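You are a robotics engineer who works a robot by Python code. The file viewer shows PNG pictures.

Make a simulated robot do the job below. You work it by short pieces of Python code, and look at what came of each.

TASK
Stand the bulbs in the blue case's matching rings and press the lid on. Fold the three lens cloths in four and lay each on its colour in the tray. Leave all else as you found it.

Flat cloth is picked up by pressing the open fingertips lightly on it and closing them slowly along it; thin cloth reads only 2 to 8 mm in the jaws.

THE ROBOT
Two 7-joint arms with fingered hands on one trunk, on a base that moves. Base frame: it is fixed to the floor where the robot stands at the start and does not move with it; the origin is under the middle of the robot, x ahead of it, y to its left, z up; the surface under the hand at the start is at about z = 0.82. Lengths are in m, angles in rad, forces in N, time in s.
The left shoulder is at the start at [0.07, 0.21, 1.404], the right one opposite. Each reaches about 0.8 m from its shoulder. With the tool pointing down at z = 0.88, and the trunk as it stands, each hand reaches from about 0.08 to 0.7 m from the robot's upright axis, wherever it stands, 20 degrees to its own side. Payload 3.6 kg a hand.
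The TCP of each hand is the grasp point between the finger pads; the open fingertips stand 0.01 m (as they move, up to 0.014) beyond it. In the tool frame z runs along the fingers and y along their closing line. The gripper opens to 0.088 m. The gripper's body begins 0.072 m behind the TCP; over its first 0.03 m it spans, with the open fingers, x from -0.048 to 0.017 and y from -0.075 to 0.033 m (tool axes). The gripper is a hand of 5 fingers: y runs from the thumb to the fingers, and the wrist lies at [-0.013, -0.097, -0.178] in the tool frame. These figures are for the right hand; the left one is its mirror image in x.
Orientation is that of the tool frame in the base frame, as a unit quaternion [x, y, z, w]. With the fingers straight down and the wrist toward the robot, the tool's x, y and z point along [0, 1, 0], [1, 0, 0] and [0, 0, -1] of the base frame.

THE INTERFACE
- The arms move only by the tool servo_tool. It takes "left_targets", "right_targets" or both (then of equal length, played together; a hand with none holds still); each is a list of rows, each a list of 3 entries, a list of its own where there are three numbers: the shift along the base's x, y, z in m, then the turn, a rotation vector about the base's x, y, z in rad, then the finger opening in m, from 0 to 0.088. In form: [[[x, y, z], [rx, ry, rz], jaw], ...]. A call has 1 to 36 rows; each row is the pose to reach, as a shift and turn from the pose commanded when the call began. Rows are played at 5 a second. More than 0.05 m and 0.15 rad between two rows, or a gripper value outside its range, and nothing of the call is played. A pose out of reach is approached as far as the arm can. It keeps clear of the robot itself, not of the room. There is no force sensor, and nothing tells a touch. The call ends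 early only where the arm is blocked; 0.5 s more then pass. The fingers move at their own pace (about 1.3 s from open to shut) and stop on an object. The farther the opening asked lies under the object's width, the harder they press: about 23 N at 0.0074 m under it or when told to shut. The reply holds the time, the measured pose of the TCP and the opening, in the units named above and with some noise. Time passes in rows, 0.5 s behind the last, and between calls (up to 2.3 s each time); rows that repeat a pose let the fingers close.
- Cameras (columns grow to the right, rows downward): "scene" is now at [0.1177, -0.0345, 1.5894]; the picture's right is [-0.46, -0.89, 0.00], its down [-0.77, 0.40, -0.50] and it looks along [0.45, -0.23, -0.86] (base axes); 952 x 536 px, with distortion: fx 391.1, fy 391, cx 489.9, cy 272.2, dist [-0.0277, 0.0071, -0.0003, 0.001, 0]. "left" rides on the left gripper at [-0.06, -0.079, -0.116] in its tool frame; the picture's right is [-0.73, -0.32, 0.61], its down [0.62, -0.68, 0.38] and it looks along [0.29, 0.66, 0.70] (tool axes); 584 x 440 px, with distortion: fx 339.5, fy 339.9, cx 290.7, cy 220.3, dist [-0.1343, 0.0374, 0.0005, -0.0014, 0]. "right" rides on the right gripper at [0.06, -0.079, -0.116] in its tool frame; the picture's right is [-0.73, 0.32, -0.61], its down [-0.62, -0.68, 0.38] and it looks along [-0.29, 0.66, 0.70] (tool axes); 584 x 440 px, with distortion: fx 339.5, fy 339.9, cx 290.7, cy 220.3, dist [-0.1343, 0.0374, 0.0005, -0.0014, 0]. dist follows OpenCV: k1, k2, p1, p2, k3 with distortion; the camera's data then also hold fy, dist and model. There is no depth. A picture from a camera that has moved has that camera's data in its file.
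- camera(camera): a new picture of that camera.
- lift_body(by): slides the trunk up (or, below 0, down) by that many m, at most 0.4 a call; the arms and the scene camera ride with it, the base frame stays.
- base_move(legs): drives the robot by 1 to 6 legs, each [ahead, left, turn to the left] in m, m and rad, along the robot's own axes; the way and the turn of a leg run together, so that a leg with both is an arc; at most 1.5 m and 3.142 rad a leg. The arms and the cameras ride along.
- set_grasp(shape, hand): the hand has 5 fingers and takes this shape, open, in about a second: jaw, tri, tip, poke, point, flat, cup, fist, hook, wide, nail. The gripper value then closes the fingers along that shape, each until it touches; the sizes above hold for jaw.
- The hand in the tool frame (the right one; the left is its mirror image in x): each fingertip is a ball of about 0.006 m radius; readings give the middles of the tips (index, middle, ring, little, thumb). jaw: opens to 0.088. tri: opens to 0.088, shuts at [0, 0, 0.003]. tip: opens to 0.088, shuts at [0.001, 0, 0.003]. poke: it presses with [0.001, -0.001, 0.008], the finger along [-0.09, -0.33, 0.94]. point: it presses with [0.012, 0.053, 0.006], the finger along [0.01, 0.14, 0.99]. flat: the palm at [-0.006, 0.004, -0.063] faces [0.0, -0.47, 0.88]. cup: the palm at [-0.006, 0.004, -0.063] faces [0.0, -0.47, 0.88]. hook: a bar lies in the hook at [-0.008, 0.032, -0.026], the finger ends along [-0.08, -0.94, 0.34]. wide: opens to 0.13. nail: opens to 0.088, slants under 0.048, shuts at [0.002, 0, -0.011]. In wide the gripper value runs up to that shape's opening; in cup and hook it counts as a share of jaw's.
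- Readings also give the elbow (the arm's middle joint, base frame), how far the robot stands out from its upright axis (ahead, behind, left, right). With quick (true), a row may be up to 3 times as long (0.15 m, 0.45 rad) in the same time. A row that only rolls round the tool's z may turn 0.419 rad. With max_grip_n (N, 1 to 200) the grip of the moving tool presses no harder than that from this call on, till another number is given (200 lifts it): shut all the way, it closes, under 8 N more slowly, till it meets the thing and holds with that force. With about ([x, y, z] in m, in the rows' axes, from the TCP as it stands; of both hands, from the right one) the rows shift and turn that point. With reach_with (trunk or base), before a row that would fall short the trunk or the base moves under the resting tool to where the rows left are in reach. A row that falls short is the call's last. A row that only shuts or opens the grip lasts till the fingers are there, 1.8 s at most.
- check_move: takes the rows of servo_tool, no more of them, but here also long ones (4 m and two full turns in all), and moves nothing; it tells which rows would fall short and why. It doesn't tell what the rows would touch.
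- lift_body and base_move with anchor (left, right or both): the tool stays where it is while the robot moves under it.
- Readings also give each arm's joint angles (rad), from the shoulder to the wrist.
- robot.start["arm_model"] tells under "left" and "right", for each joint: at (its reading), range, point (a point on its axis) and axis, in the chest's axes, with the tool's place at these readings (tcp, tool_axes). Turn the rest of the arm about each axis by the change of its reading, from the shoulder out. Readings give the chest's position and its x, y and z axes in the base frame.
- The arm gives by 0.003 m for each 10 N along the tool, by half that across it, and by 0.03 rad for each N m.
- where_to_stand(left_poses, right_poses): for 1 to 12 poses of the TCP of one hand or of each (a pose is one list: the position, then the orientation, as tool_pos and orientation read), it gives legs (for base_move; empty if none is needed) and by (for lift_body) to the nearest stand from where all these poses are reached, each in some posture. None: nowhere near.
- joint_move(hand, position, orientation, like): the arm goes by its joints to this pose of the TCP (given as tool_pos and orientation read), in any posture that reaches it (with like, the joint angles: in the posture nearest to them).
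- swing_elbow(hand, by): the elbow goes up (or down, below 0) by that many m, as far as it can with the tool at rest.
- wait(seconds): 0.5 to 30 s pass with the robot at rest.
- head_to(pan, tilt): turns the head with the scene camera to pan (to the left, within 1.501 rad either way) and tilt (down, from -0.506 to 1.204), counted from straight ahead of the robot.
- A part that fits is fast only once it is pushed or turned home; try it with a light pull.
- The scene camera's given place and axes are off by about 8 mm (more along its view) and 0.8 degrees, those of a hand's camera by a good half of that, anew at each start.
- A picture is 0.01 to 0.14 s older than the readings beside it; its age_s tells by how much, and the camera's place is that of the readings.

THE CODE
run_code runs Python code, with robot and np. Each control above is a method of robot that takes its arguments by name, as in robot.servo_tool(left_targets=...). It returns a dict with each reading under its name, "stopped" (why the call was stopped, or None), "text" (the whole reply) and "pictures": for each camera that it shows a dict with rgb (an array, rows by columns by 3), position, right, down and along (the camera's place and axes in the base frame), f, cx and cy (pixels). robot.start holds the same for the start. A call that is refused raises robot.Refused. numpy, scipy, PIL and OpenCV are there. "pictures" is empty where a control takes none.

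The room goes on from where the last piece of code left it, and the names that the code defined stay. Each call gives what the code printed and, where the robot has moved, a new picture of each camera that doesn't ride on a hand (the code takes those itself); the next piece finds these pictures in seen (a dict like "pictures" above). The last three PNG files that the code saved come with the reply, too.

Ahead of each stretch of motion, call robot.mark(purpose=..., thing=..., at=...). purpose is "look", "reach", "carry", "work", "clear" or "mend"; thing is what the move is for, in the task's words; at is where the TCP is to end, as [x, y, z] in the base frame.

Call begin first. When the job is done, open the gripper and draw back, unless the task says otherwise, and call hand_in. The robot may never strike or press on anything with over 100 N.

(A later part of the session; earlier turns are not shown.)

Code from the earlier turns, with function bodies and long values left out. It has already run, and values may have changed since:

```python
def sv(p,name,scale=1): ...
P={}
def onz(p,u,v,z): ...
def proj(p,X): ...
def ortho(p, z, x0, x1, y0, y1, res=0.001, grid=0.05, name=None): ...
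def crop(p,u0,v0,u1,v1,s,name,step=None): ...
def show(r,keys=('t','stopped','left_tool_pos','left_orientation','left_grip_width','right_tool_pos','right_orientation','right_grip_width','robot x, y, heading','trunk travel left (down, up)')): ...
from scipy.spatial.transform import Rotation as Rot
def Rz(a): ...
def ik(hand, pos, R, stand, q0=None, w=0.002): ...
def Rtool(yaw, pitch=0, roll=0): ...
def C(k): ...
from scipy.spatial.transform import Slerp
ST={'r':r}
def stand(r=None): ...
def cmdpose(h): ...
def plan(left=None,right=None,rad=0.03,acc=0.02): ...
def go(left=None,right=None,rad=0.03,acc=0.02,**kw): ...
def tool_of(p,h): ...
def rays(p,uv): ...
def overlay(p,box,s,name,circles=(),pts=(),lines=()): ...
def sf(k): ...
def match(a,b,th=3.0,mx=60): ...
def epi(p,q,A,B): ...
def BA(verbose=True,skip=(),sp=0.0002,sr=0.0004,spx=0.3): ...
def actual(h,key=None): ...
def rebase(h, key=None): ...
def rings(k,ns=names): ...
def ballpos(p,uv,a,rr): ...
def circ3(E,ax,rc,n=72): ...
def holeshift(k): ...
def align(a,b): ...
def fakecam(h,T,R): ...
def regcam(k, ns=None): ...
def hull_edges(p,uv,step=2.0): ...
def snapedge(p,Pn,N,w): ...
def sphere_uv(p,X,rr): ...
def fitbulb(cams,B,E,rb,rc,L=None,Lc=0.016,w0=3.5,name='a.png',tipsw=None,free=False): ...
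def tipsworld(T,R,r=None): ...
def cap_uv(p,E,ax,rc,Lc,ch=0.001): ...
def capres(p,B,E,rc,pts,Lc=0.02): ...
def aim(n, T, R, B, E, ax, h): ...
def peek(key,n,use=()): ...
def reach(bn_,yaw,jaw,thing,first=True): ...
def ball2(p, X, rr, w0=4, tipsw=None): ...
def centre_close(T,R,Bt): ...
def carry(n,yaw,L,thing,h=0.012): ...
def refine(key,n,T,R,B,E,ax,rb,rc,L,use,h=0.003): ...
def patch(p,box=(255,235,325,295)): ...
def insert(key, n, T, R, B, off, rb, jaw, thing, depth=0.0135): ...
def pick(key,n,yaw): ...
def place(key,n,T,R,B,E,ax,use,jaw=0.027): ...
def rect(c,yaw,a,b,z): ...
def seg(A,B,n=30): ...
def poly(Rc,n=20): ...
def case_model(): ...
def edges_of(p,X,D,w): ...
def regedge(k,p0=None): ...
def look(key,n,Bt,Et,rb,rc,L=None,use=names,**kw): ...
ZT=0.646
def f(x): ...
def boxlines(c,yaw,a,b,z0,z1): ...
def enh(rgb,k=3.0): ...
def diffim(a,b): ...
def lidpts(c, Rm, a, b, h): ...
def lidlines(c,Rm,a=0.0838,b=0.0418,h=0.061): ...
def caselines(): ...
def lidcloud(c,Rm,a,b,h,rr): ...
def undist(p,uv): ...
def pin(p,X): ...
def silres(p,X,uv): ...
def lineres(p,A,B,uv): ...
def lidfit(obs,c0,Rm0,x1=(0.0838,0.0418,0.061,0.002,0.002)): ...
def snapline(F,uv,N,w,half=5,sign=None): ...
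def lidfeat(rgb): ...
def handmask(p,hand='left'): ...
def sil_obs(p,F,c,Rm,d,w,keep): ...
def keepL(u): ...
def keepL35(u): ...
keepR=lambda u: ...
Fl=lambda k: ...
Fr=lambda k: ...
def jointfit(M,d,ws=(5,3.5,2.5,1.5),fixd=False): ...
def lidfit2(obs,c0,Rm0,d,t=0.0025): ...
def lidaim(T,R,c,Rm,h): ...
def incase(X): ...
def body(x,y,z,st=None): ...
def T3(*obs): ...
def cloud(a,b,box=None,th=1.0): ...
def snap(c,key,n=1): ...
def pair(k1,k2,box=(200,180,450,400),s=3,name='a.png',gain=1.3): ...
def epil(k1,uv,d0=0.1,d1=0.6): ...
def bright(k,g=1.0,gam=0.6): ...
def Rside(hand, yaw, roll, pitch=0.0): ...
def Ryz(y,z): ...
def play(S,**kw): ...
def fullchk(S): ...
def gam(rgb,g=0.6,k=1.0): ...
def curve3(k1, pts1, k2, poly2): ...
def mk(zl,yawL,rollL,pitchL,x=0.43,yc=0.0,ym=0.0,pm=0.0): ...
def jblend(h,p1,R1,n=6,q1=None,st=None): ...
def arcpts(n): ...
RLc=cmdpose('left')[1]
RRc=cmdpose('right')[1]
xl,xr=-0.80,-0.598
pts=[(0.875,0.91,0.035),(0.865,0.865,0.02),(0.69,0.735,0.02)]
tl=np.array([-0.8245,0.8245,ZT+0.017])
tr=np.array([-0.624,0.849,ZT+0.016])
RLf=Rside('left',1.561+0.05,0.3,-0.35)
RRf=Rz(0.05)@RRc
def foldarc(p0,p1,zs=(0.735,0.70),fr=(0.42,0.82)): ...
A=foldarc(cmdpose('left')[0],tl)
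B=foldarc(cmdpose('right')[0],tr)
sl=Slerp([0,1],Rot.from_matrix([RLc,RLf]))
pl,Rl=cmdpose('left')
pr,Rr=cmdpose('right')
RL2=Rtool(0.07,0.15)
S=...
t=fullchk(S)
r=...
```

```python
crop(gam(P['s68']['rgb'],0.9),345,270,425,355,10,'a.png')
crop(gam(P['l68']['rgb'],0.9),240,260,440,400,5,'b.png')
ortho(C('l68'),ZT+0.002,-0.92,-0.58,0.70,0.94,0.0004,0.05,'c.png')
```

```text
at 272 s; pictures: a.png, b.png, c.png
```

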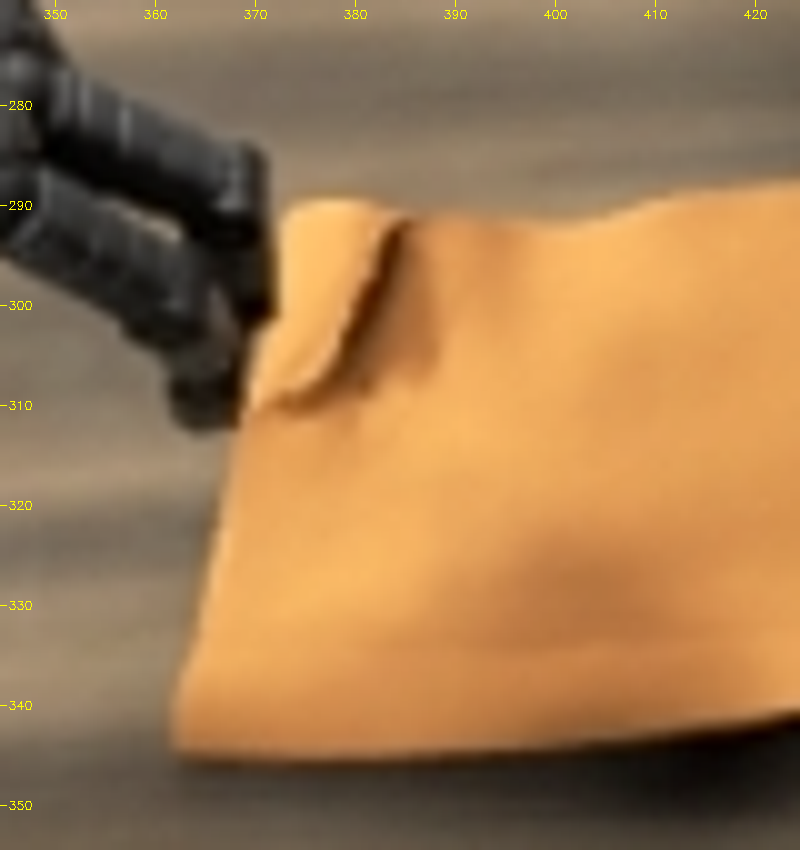

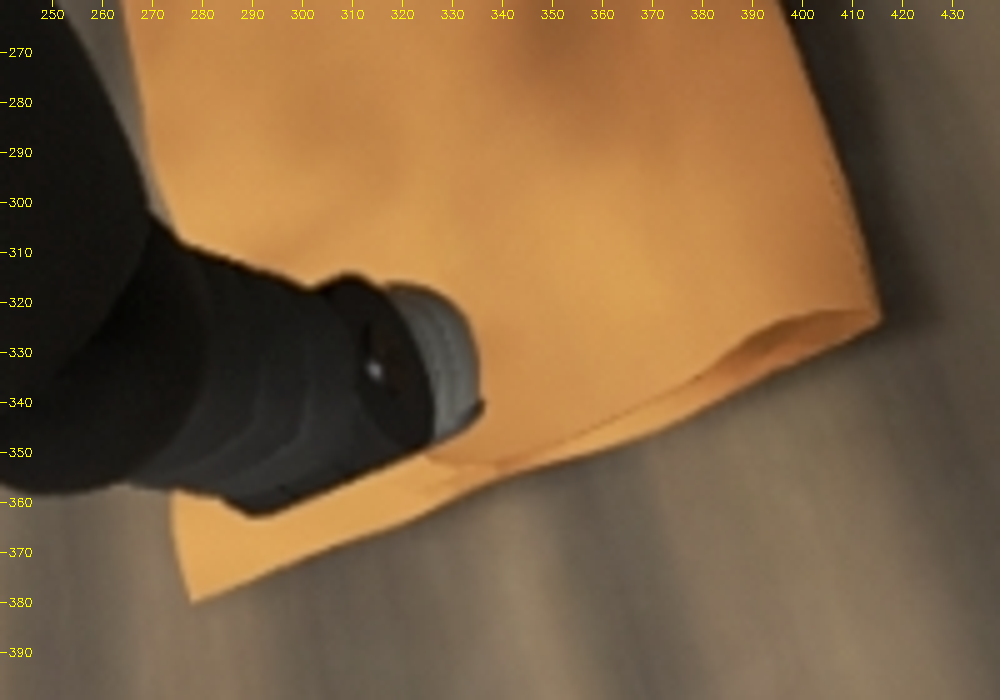

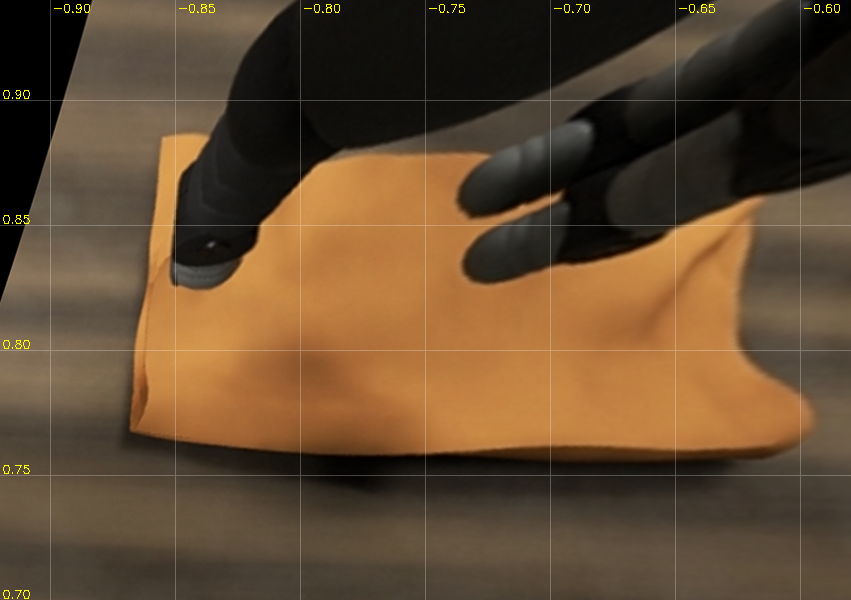

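```python
RL2=Rtool(-0.05,0.0)
robot.mark(purpose='reach',thing='orange lens cloth',at=[-0.84,0.825,0.66])
fc=fakecam('left',np.array([-0.865,0.83,0.725]),RL2);print(proj(fc,np.array([[-0.84,0.86,0.655],[-0.855,0.885,0.648]])))
r=go(left=[((-0.865,0.83,0.725),RL2,0.045,0.03)])
for c,k in (('scene','s69'),('left','l69')): snap(c,k)
crop(gam(P['l69']['rgb'],0.9),260,220,500,400,4,'b.png')
```

```text
[[311.8841 308.7419]
 [299.4793 350.2438]]
at 273 s; pictures: scene, b.png
```

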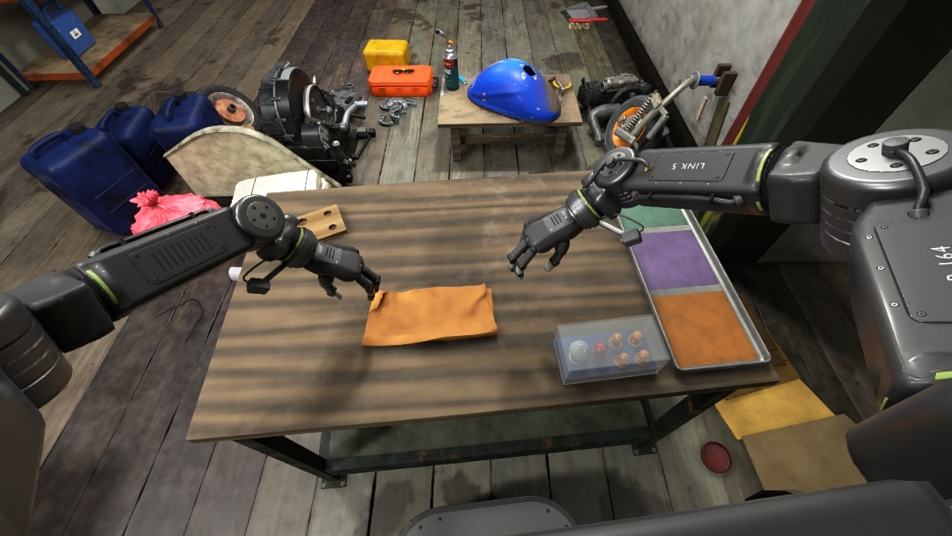

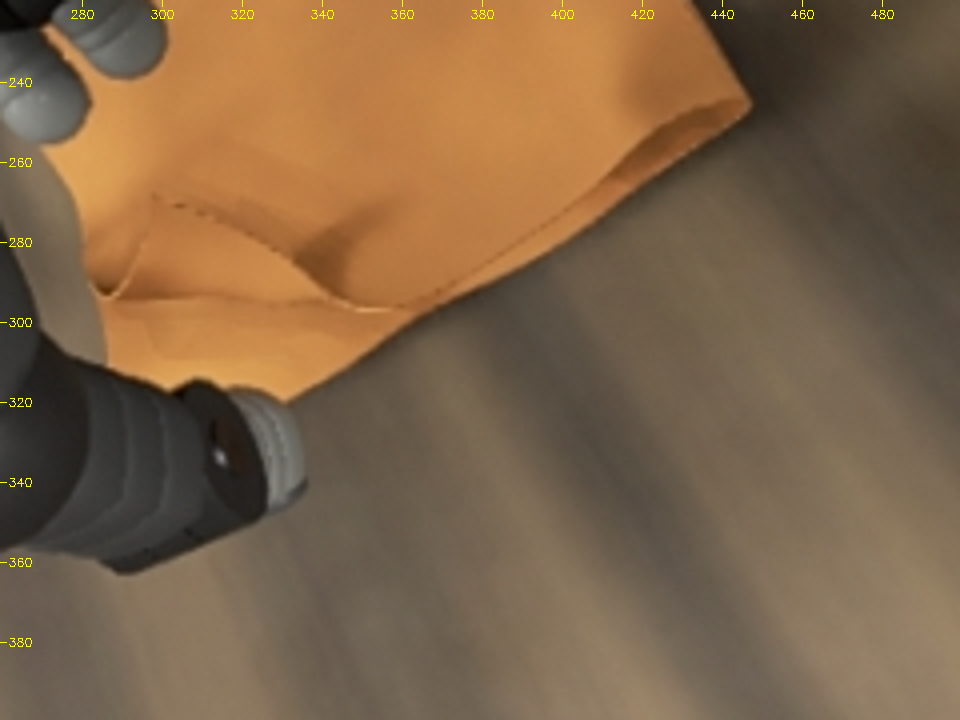

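```python
p=C('l69')
for n,uv,z in (('crease a',(286,294),0.651),('crease b',(352,297),0.651),('fold end',(447,245),0.655),('edge mid',(380,292),0.648),('tip',(298,268),0.67)):
    print(n,onz(p,*uv,z).round(4))
print('fold L',T3(('l69',447,245),('l68',416,323)),T3(('l69',447,245),('s69',362,343)))
print('loop L top',T3(('l69',430,247),('l68',400,322)))
print('fold R',T3(('r68',168,241),('s68',497,333)))
print('corner R bottom',onz(C('s68'),492,289,0.648),'top',T3(('r68',279,324),('s68',485,283)))
overlay(C('s69'),(345,270,425,355),10,'a.png',lines=[epil('l69',(298,268),0.15,0.3)])
```

```text
crease a [-0.8211  0.8738  0.651 ]
crease b [-0.8557  0.8315  0.651 ]
fold end [-0.8698  0.7662  0.655 ]
edge mid [-0.8634  0.8151  0.648 ]
tip [-0.8242  0.8477  0.67  ]
fold L (array([-0.8698,  0.7662,  0.6535]), np.float64(0.8)) (array([-0.8673,  0.7676,  0.6523]), np.float64(3.5))
loop L top (array([-0.8659,  0.7741,  0.6575]), np.float64(0.7))
fold R (array([-0.6177,  0.7581,  0.6489]), np.float64(1.9))
corner R bottom [-0.6147  0.8581  0.648 ] top (array([-0.6278,  0.8663,  0.66  ]), np.float64(0.1))
at 273 s; pictures: a.png
```

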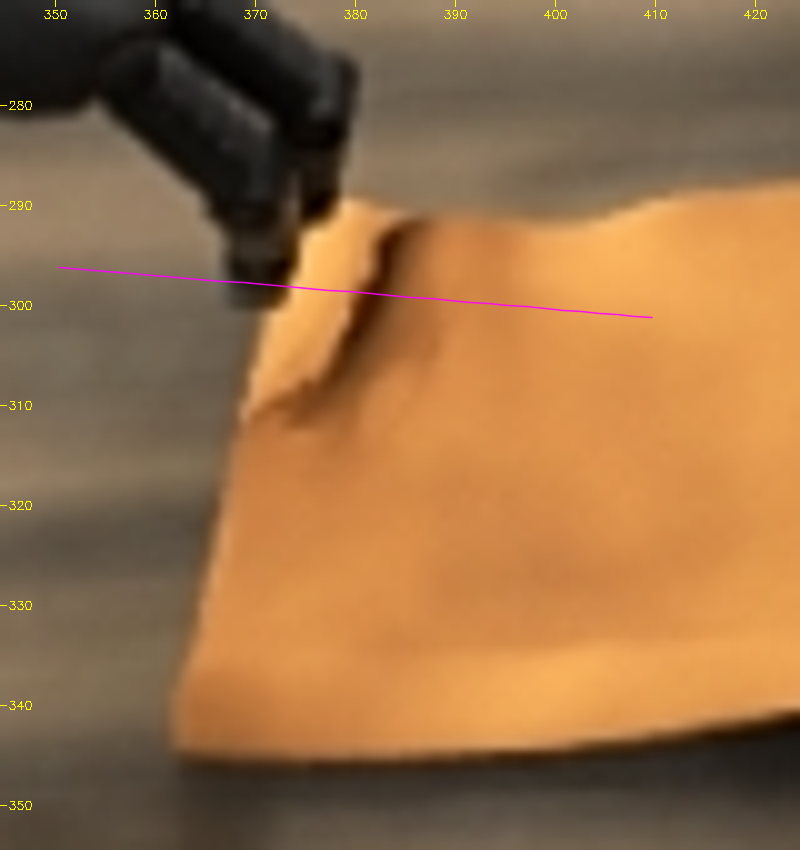

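```python
robot.mark(purpose='mend',thing='orange lens cloth',at=[-0.895,0.88,0.66])
z=ZT+0.0145
S=plan(left=[((-0.828,0.826,z+0.02),RL2,0.045,0.025),((-0.833,0.829,z),RL2,0.045,0.012),((-0.895,0.880,z-0.001),RL2,0.045,0.012),((-0.92,0.88,z+0.04),RL2,0.045,0.03),((-0.95,0.82,0.76),RL2,0.045,0.04)],rad=0.008,acc=0.012)
t=fullchk(S);print(len(S['left']),t)
if t.startswith('every'):
    r=play(S)
    for c,k in (('scene','s70'),('left','l70')): snap(c,k)
    ortho(C('s70'),ZT+0.003,-0.92,-0.48,0.60,0.98,0.0005,0.05,'a.png')
    sv(P['l70'],'b.png',1.6)
for yaw,pt in ((np.pi,0),(np.pi-0.05,0.0)):
    q,e,el=ik('right',(-0.741,0.817,0.656),Rtool(yaw,pt),stand(),ST['r']['right_joint angles']);print(q.round(2),round(e,4),el.round(2))
```

```text
18 every row is in reach
[ 1.01  0.12 -1.56  0.9  -1.38  0.78  2.07] 0.0 [-0.46  0.63  0.95]
[ 1.    0.13 -1.55  0.93 -1.44  0.75  2.15] 0.0 [-0.46  0.63  0.95]
at 277 s; pictures: scene, a.png, b.png
```

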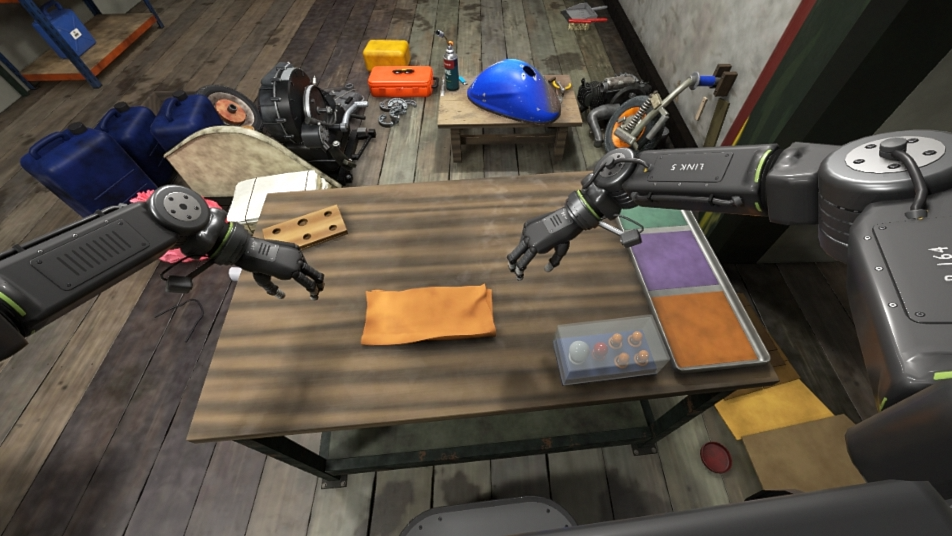

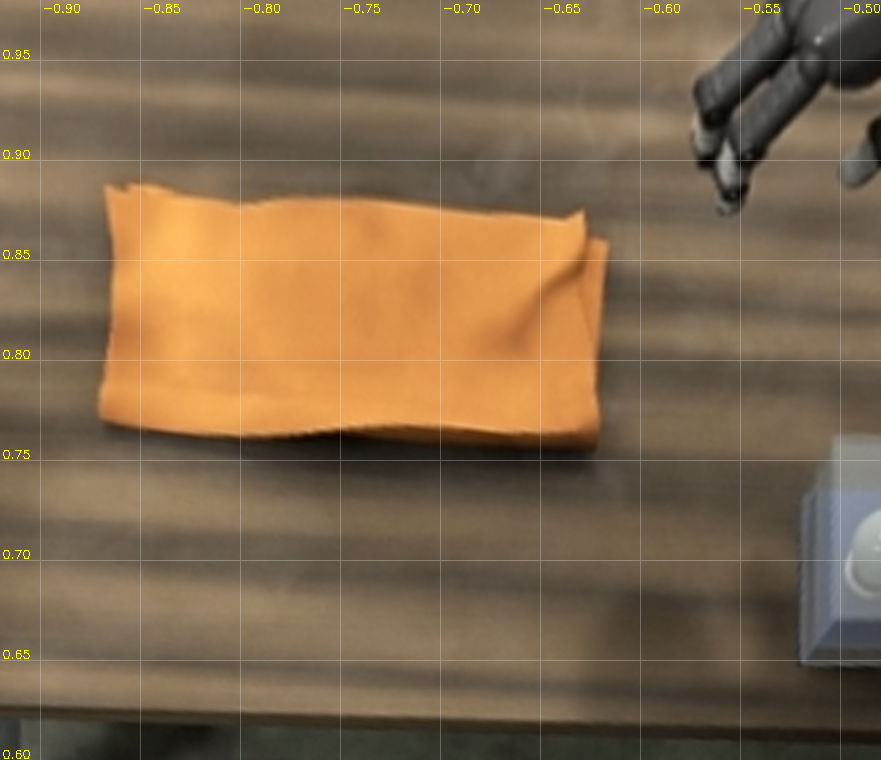

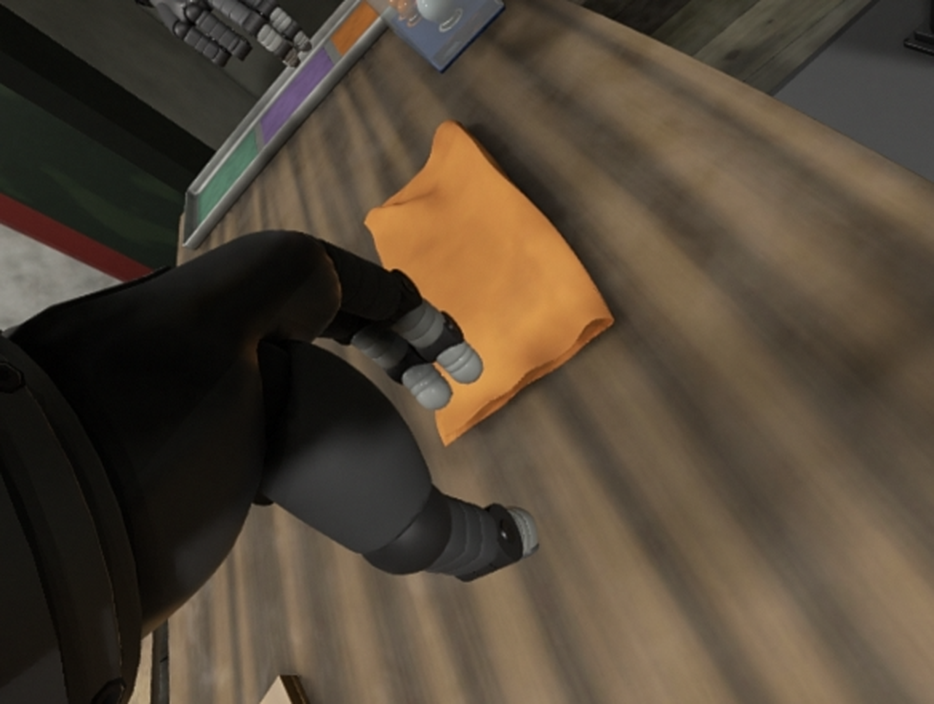

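```python
Rm=Rtool(np.pi-0.06,0.0);cm=np.array([-0.744,0.816,ZT+0.0095])
robot.mark(purpose='reach',thing='orange lens cloth',at=cm.tolist())
r=go(right=[(cm+[0.03,0,0.075],Rm,0.042),(cm+[0,0,0.03],Rm,0.042,0.025)])
T,Ra=actual('right');e=T-cmdpose('right')[0];print(e,r['right_fingertips'],Rot.from_matrix(Ra@Rm.T).as_rotvec())
r=go(right=[(cm-e,Rm,0.042,0.012)]);show(r)
print(actual('right','r71')[0]);snap('left','l71')
sv(P['r71'],'c.png',1.6);sv(P['l71'],'b.png',1.6)
```

```text
[ 0.0007  0.0019 -0.0016] [[0.0073, 0.0266, 0.0028], [-0.0073, 0.0273, 0.0025], [-0.0214, -0.0058, -0.0458], [-0.0313, -0.0066, -0.0523], [0.0, -0.0276, 0.0019]] [-0.0048 -0.005  -0.0047]
{'t': 280.4, 'stopped': None, 'left_tool_pos': [-0.9494, 0.8213, 0.7585], 'left_orientation': [0.725, 0.689, -0.001, 0.001], 'left_grip_width': 0.0433, 'right_tool_pos': [-0.7439, 0.815, 0.6557], 'right_orientation': [-0.684, 0.73, -0.001, 0.0], 'right_grip_width': 0.0424, 'robot x, y, heading': [-0.6813, 0.3029, 1.561], 'trunk travel left (down, up)': [-0.65, 0.29]}
[-0.7433  0.816   0.6553]
at 280 s; pictures: scene, c.png, b.png
```

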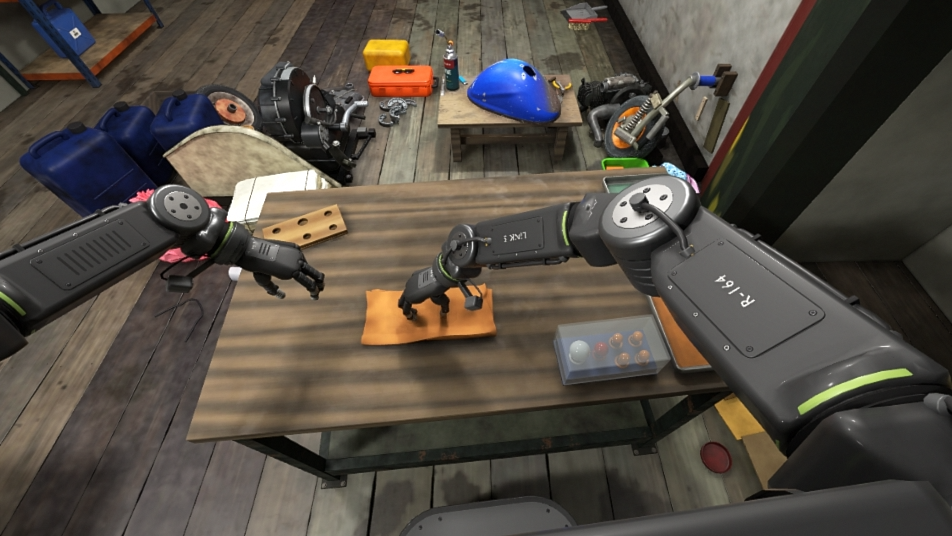

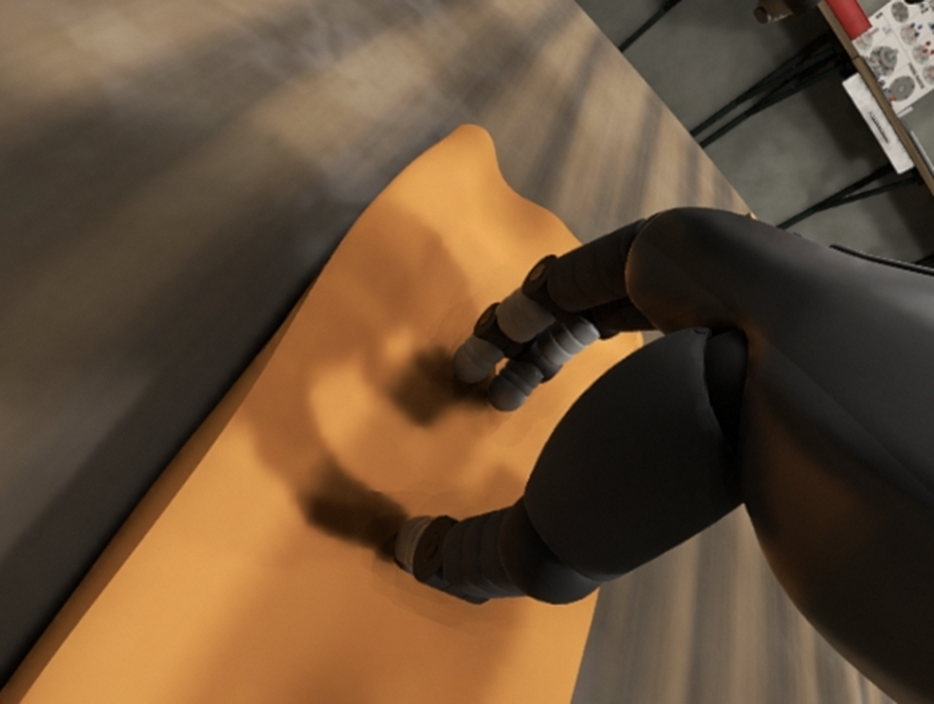

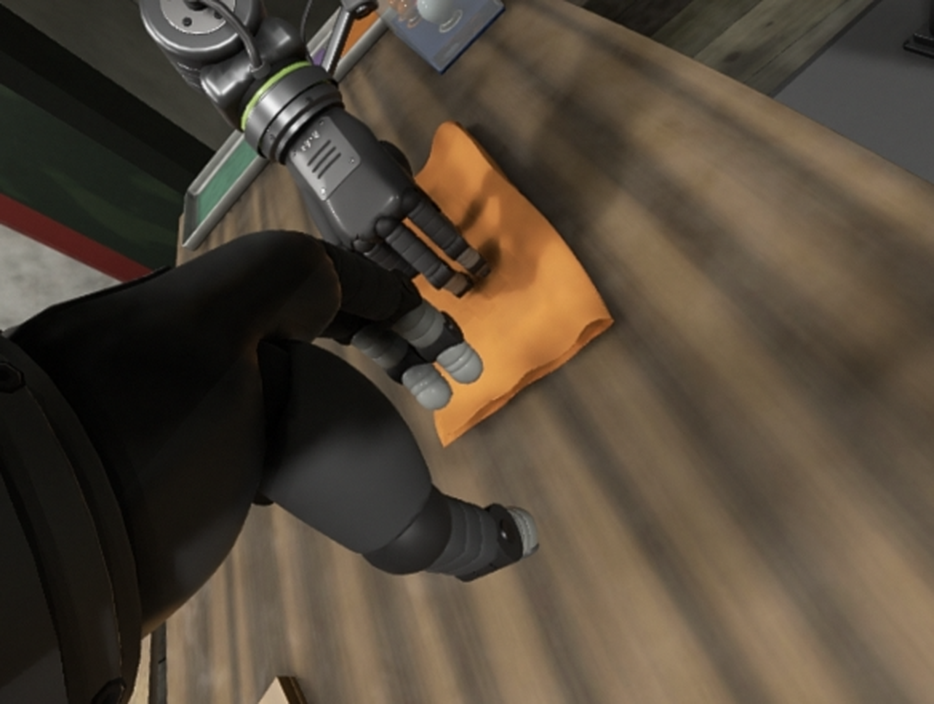

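```python
robot.mark(purpose='work',thing='orange lens cloth',at=cm.tolist())
p0,R0=cmdpose('right');p1=p0+[0,0,-0.001]
r=play({'right':[(p1,R0,j) for j in (0.042,0.036,0.030,0.024,0.018,0.012,0.006,0.0,0.0)]});show(r)
snap('right','r72');snap('left','l72');snap('scene','s72')
crop(P['s72'],340,260,520,370,6,'a.png');sv(P['r72'],'c.png',1.6);crop(P['l72'],220,60,420,300,4,'b.png')
```

```text
{'t': 283.5, 'stopped': None, 'left_tool_pos': [-0.9492, 0.8213, 0.7584], 'left_orientation': [0.725, 0.689, -0.001, 0.001], 'left_grip_width': 0.0433, 'right_tool_pos': [-0.7451, 0.8162, 0.6541], 'right_orientation': [-0.684, 0.73, -0.001, 0.0], 'right_grip_width': 0.0001, 'robot x, y, heading': [-0.6813, 0.3029, 1.561], 'trunk travel left (down, up)': [-0.65, 0.29]}
at 284 s; pictures: scene, a.png, c.png, b.png
```

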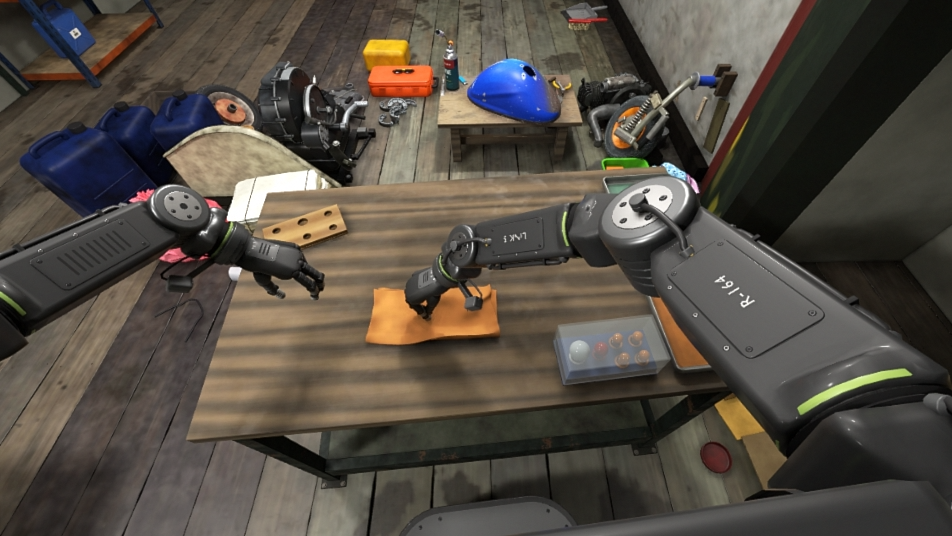

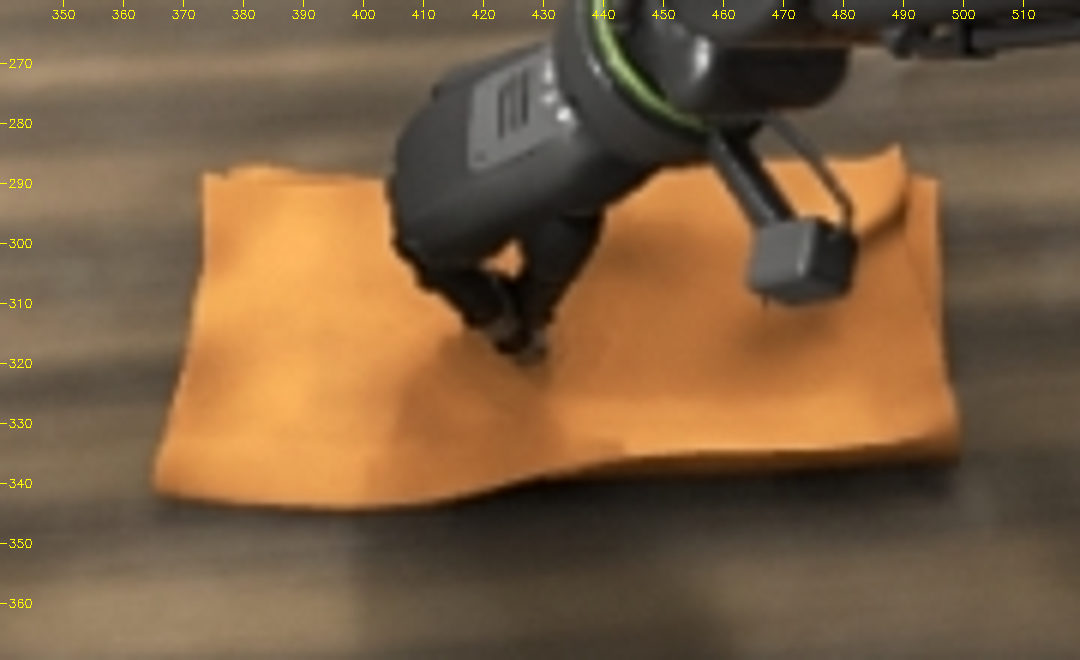

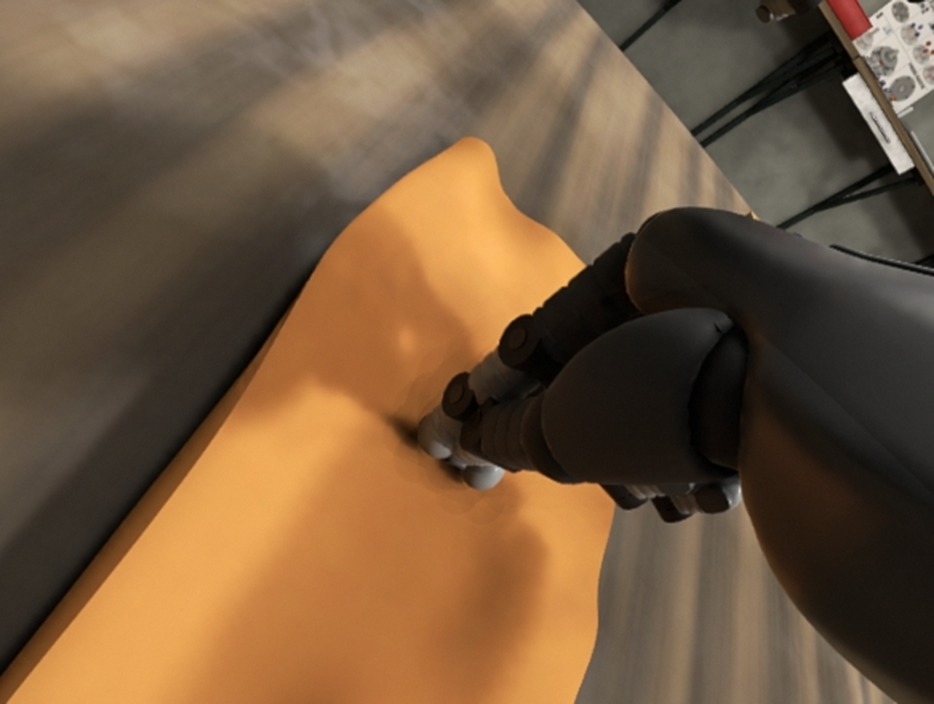

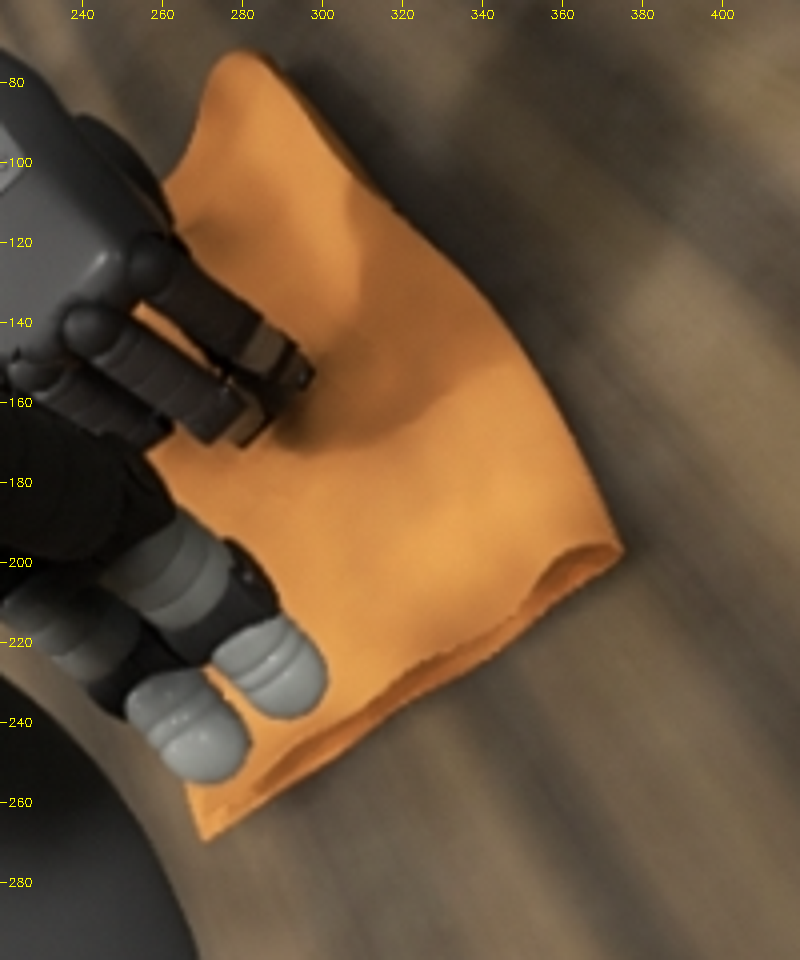

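```python
robot.mark(purpose='mend',thing='orange lens cloth',at=[-0.735,0.818,0.653])
c2=np.array([-0.735,0.8165,0.6561])
r=play({'right':[(p1+[0,0,0.006],R0,0.0),(p1+[0.003,0,0.011],R0,0.02),(c2+[0,0,0.011],R0,0.045),(c2+[0,0,0.011],R0,0.06),(c2+[0,0,0.011],R0,0.06),(c2+[0,0,0.005],R0,0.06),(c2+[0,0,0.0],R0,0.06),(c2+[0,0,-0.0035],R0,0.06)]});show(r)
T,Ra=actual('right','r73');print(T,T-cmdpose('right')[0],r['right_fingertips'],Rot.from_matrix(Ra@Rm.T).as_rotvec())
sv(P['r73'],'c.png',1.6)
```

```text
{'t': 287.3, 'stopped': None, 'left_tool_pos': [-0.9491, 0.8208, 0.7586], 'left_orientation': [0.725, 0.689, -0.001, 0.0], 'left_grip_width': 0.0433, 'right_tool_pos': [-0.7367, 0.818, 0.6551], 'right_orientation': [-0.684, 0.73, 0.0, -0.001], 'right_grip_width': 0.0609, 'robot x, y, heading': [-0.6813, 0.3029, 1.561], 'trunk travel left (down, up)': [-0.65, 0.29]}
[-0.7356  0.8181  0.6546] [-0.0006  0.0016  0.002 ] [[0.0069, 0.0351, 0.0044], [-0.0071, 0.0352, 0.0029], [-0.0218, -0.0058, -0.0466], [-0.0312, -0.0067, -0.0515], [0.0, -0.0378, 0.003]] [-0.0022  0.0026 -0.0055]
at 287 s; pictures: scene, c.png
```

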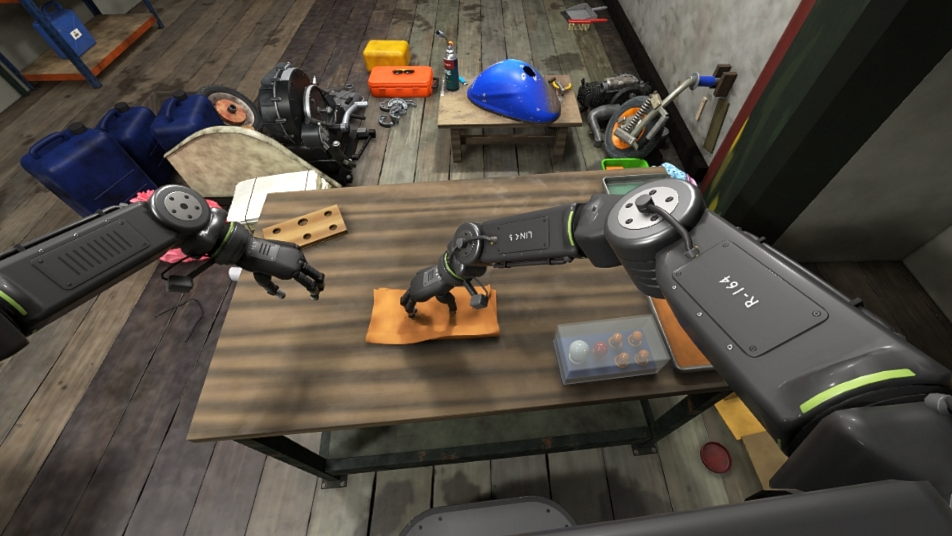

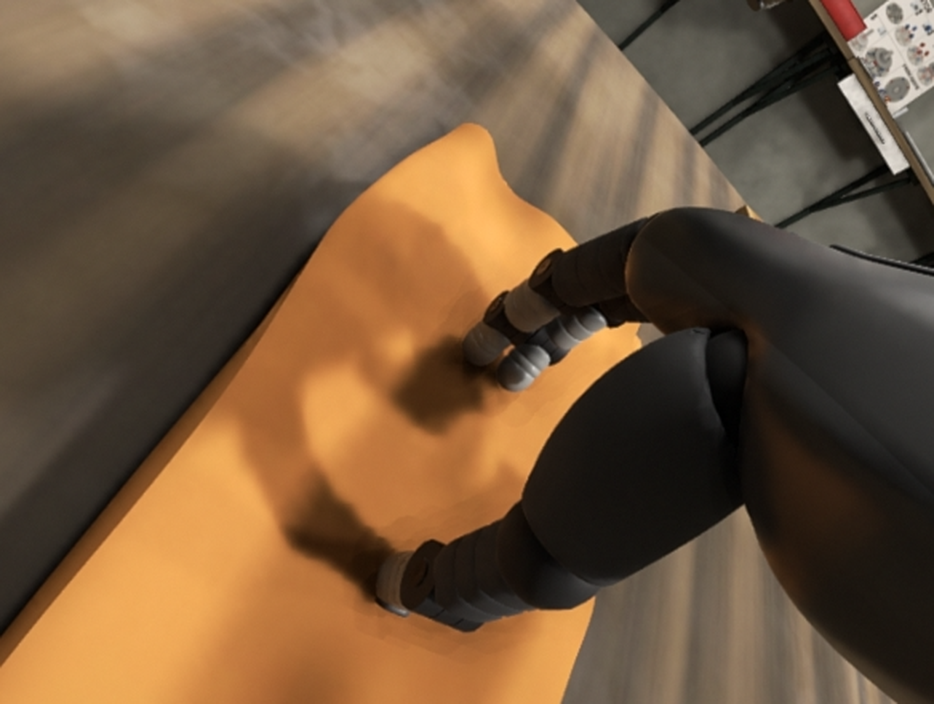

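```python
robot.mark(purpose='work',thing='orange lens cloth',at=[-0.735,0.818,0.653])
p2=cmdpose('right')[0];R2=Rtool(np.pi-0.06,0.022)
r=play({'right':[(p2,R2,j) for j in (0.06,0.055,0.05,0.045,0.04,0.035,0.03,0.025,0.02,0.015,0.01,0.005,0.0,0.0)]});show(r);print(r['right_fingertips'])
snap('right','r74');snap('left','l74');snap('scene','s74')
crop(P['s74'],340,260,520,370,6,'a.png');sv(P['r74'],'c.png',1.6);crop(P['l74'],220,60,420,300,4,'b.png')
```

```text
{'t': 293.1, 'stopped': None, 'left_tool_pos': [-0.9493, 0.821, 0.7586], 'left_orientation': [0.725, 0.689, -0.001, 0.001], 'left_grip_width': 0.0433, 'right_tool_pos': [-0.7361, 0.8187, 0.655], 'right_orientation': [-0.684, 0.729, 0.005, -0.007], 'right_grip_width': 0.008, 'robot x, y, heading': [-0.6813, 0.3029, 1.561], 'trunk travel left (down, up)': [-0.65, 0.29]}
[[0.0065, 0.01, 0.003], [-0.0047, 0.0079, 0.0024], [-0.0207, -0.0037, -0.0556], [-0.0306, -0.0054, -0.0592], [0.0034, -0.0014, -0.001]]
at 294 s; pictures: scene, a.png, c.png, b.png
```

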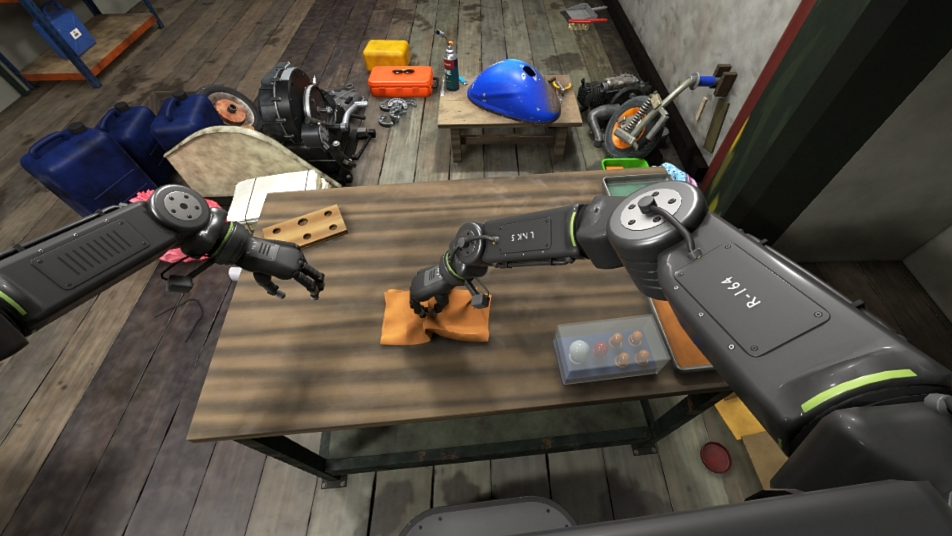

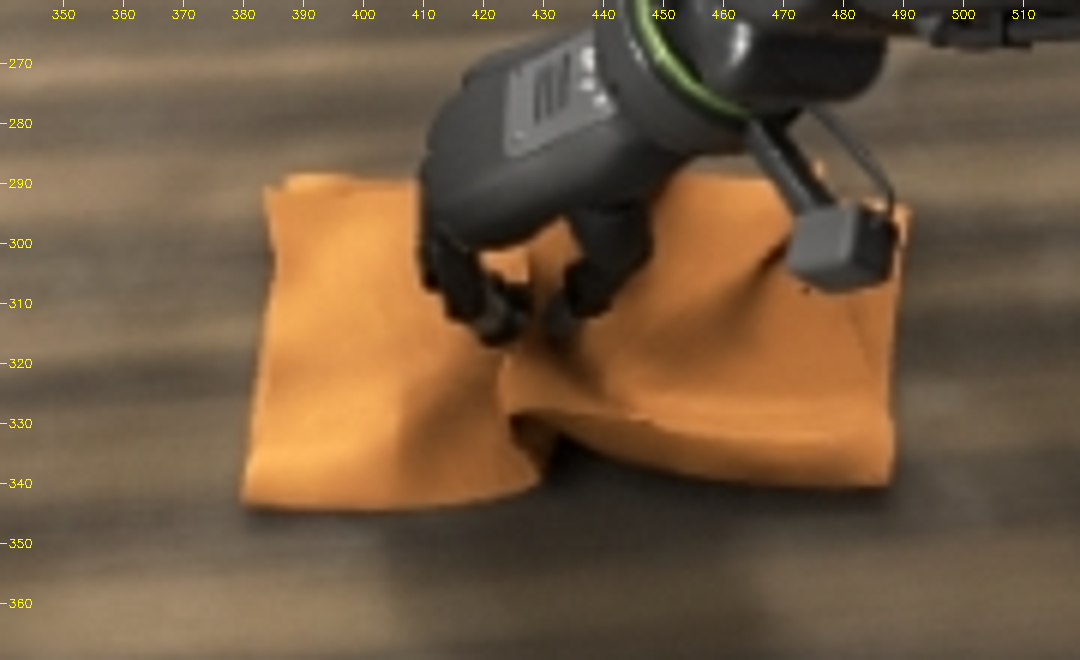

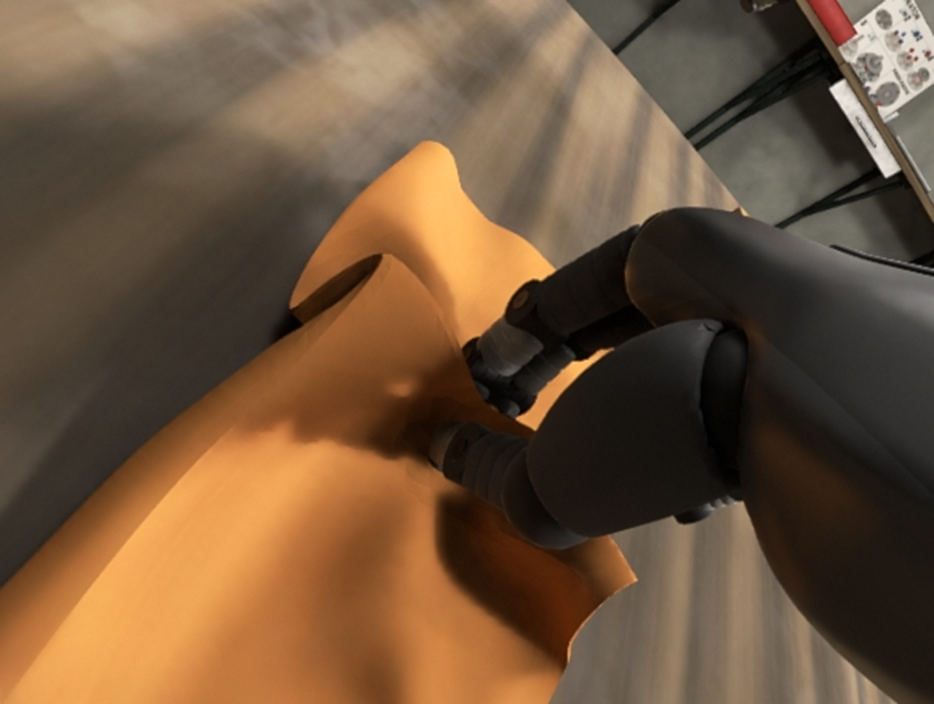

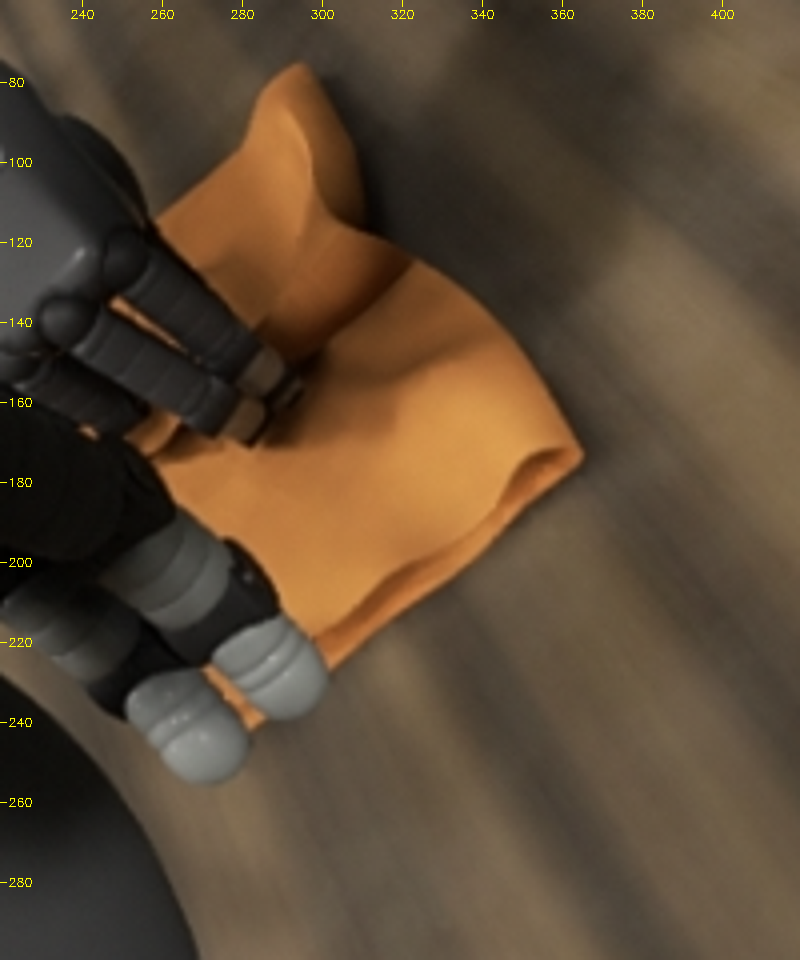

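```python
robot.mark(purpose='work',thing='orange lens cloth',at=[-0.735,0.818,0.78])
r=go(right=[(p2+[0,0,0.06],R2,0.0,0.015)],acc=0.008);show(r)
snap('right','r75');snap('left','l75');snap('scene','s75')
crop(P['s75'],340,240,520,370,6,'a.png');sv(P['r75'],'c.png',1.6);crop(P['l75'],220,30,420,270,4,'b.png')
```

```text
{'t': 295.7, 'stopped': None, 'left_tool_pos': [-0.9493, 0.8213, 0.7585], 'left_orientation': [0.725, 0.689, -0.001, 0.001], 'left_grip_width': 0.0433, 'right_tool_pos': [-0.7366, 0.8185, 0.7113], 'right_orientation': [-0.684, 0.729, 0.005, -0.006], 'right_grip_width': 0.0027, 'robot x, y, heading': [-0.6813, 0.3029, 1.561], 'trunk travel left (down, up)': [-0.65, 0.29]}
at 296 s; pictures: scene, a.png, c.png, b.png
```

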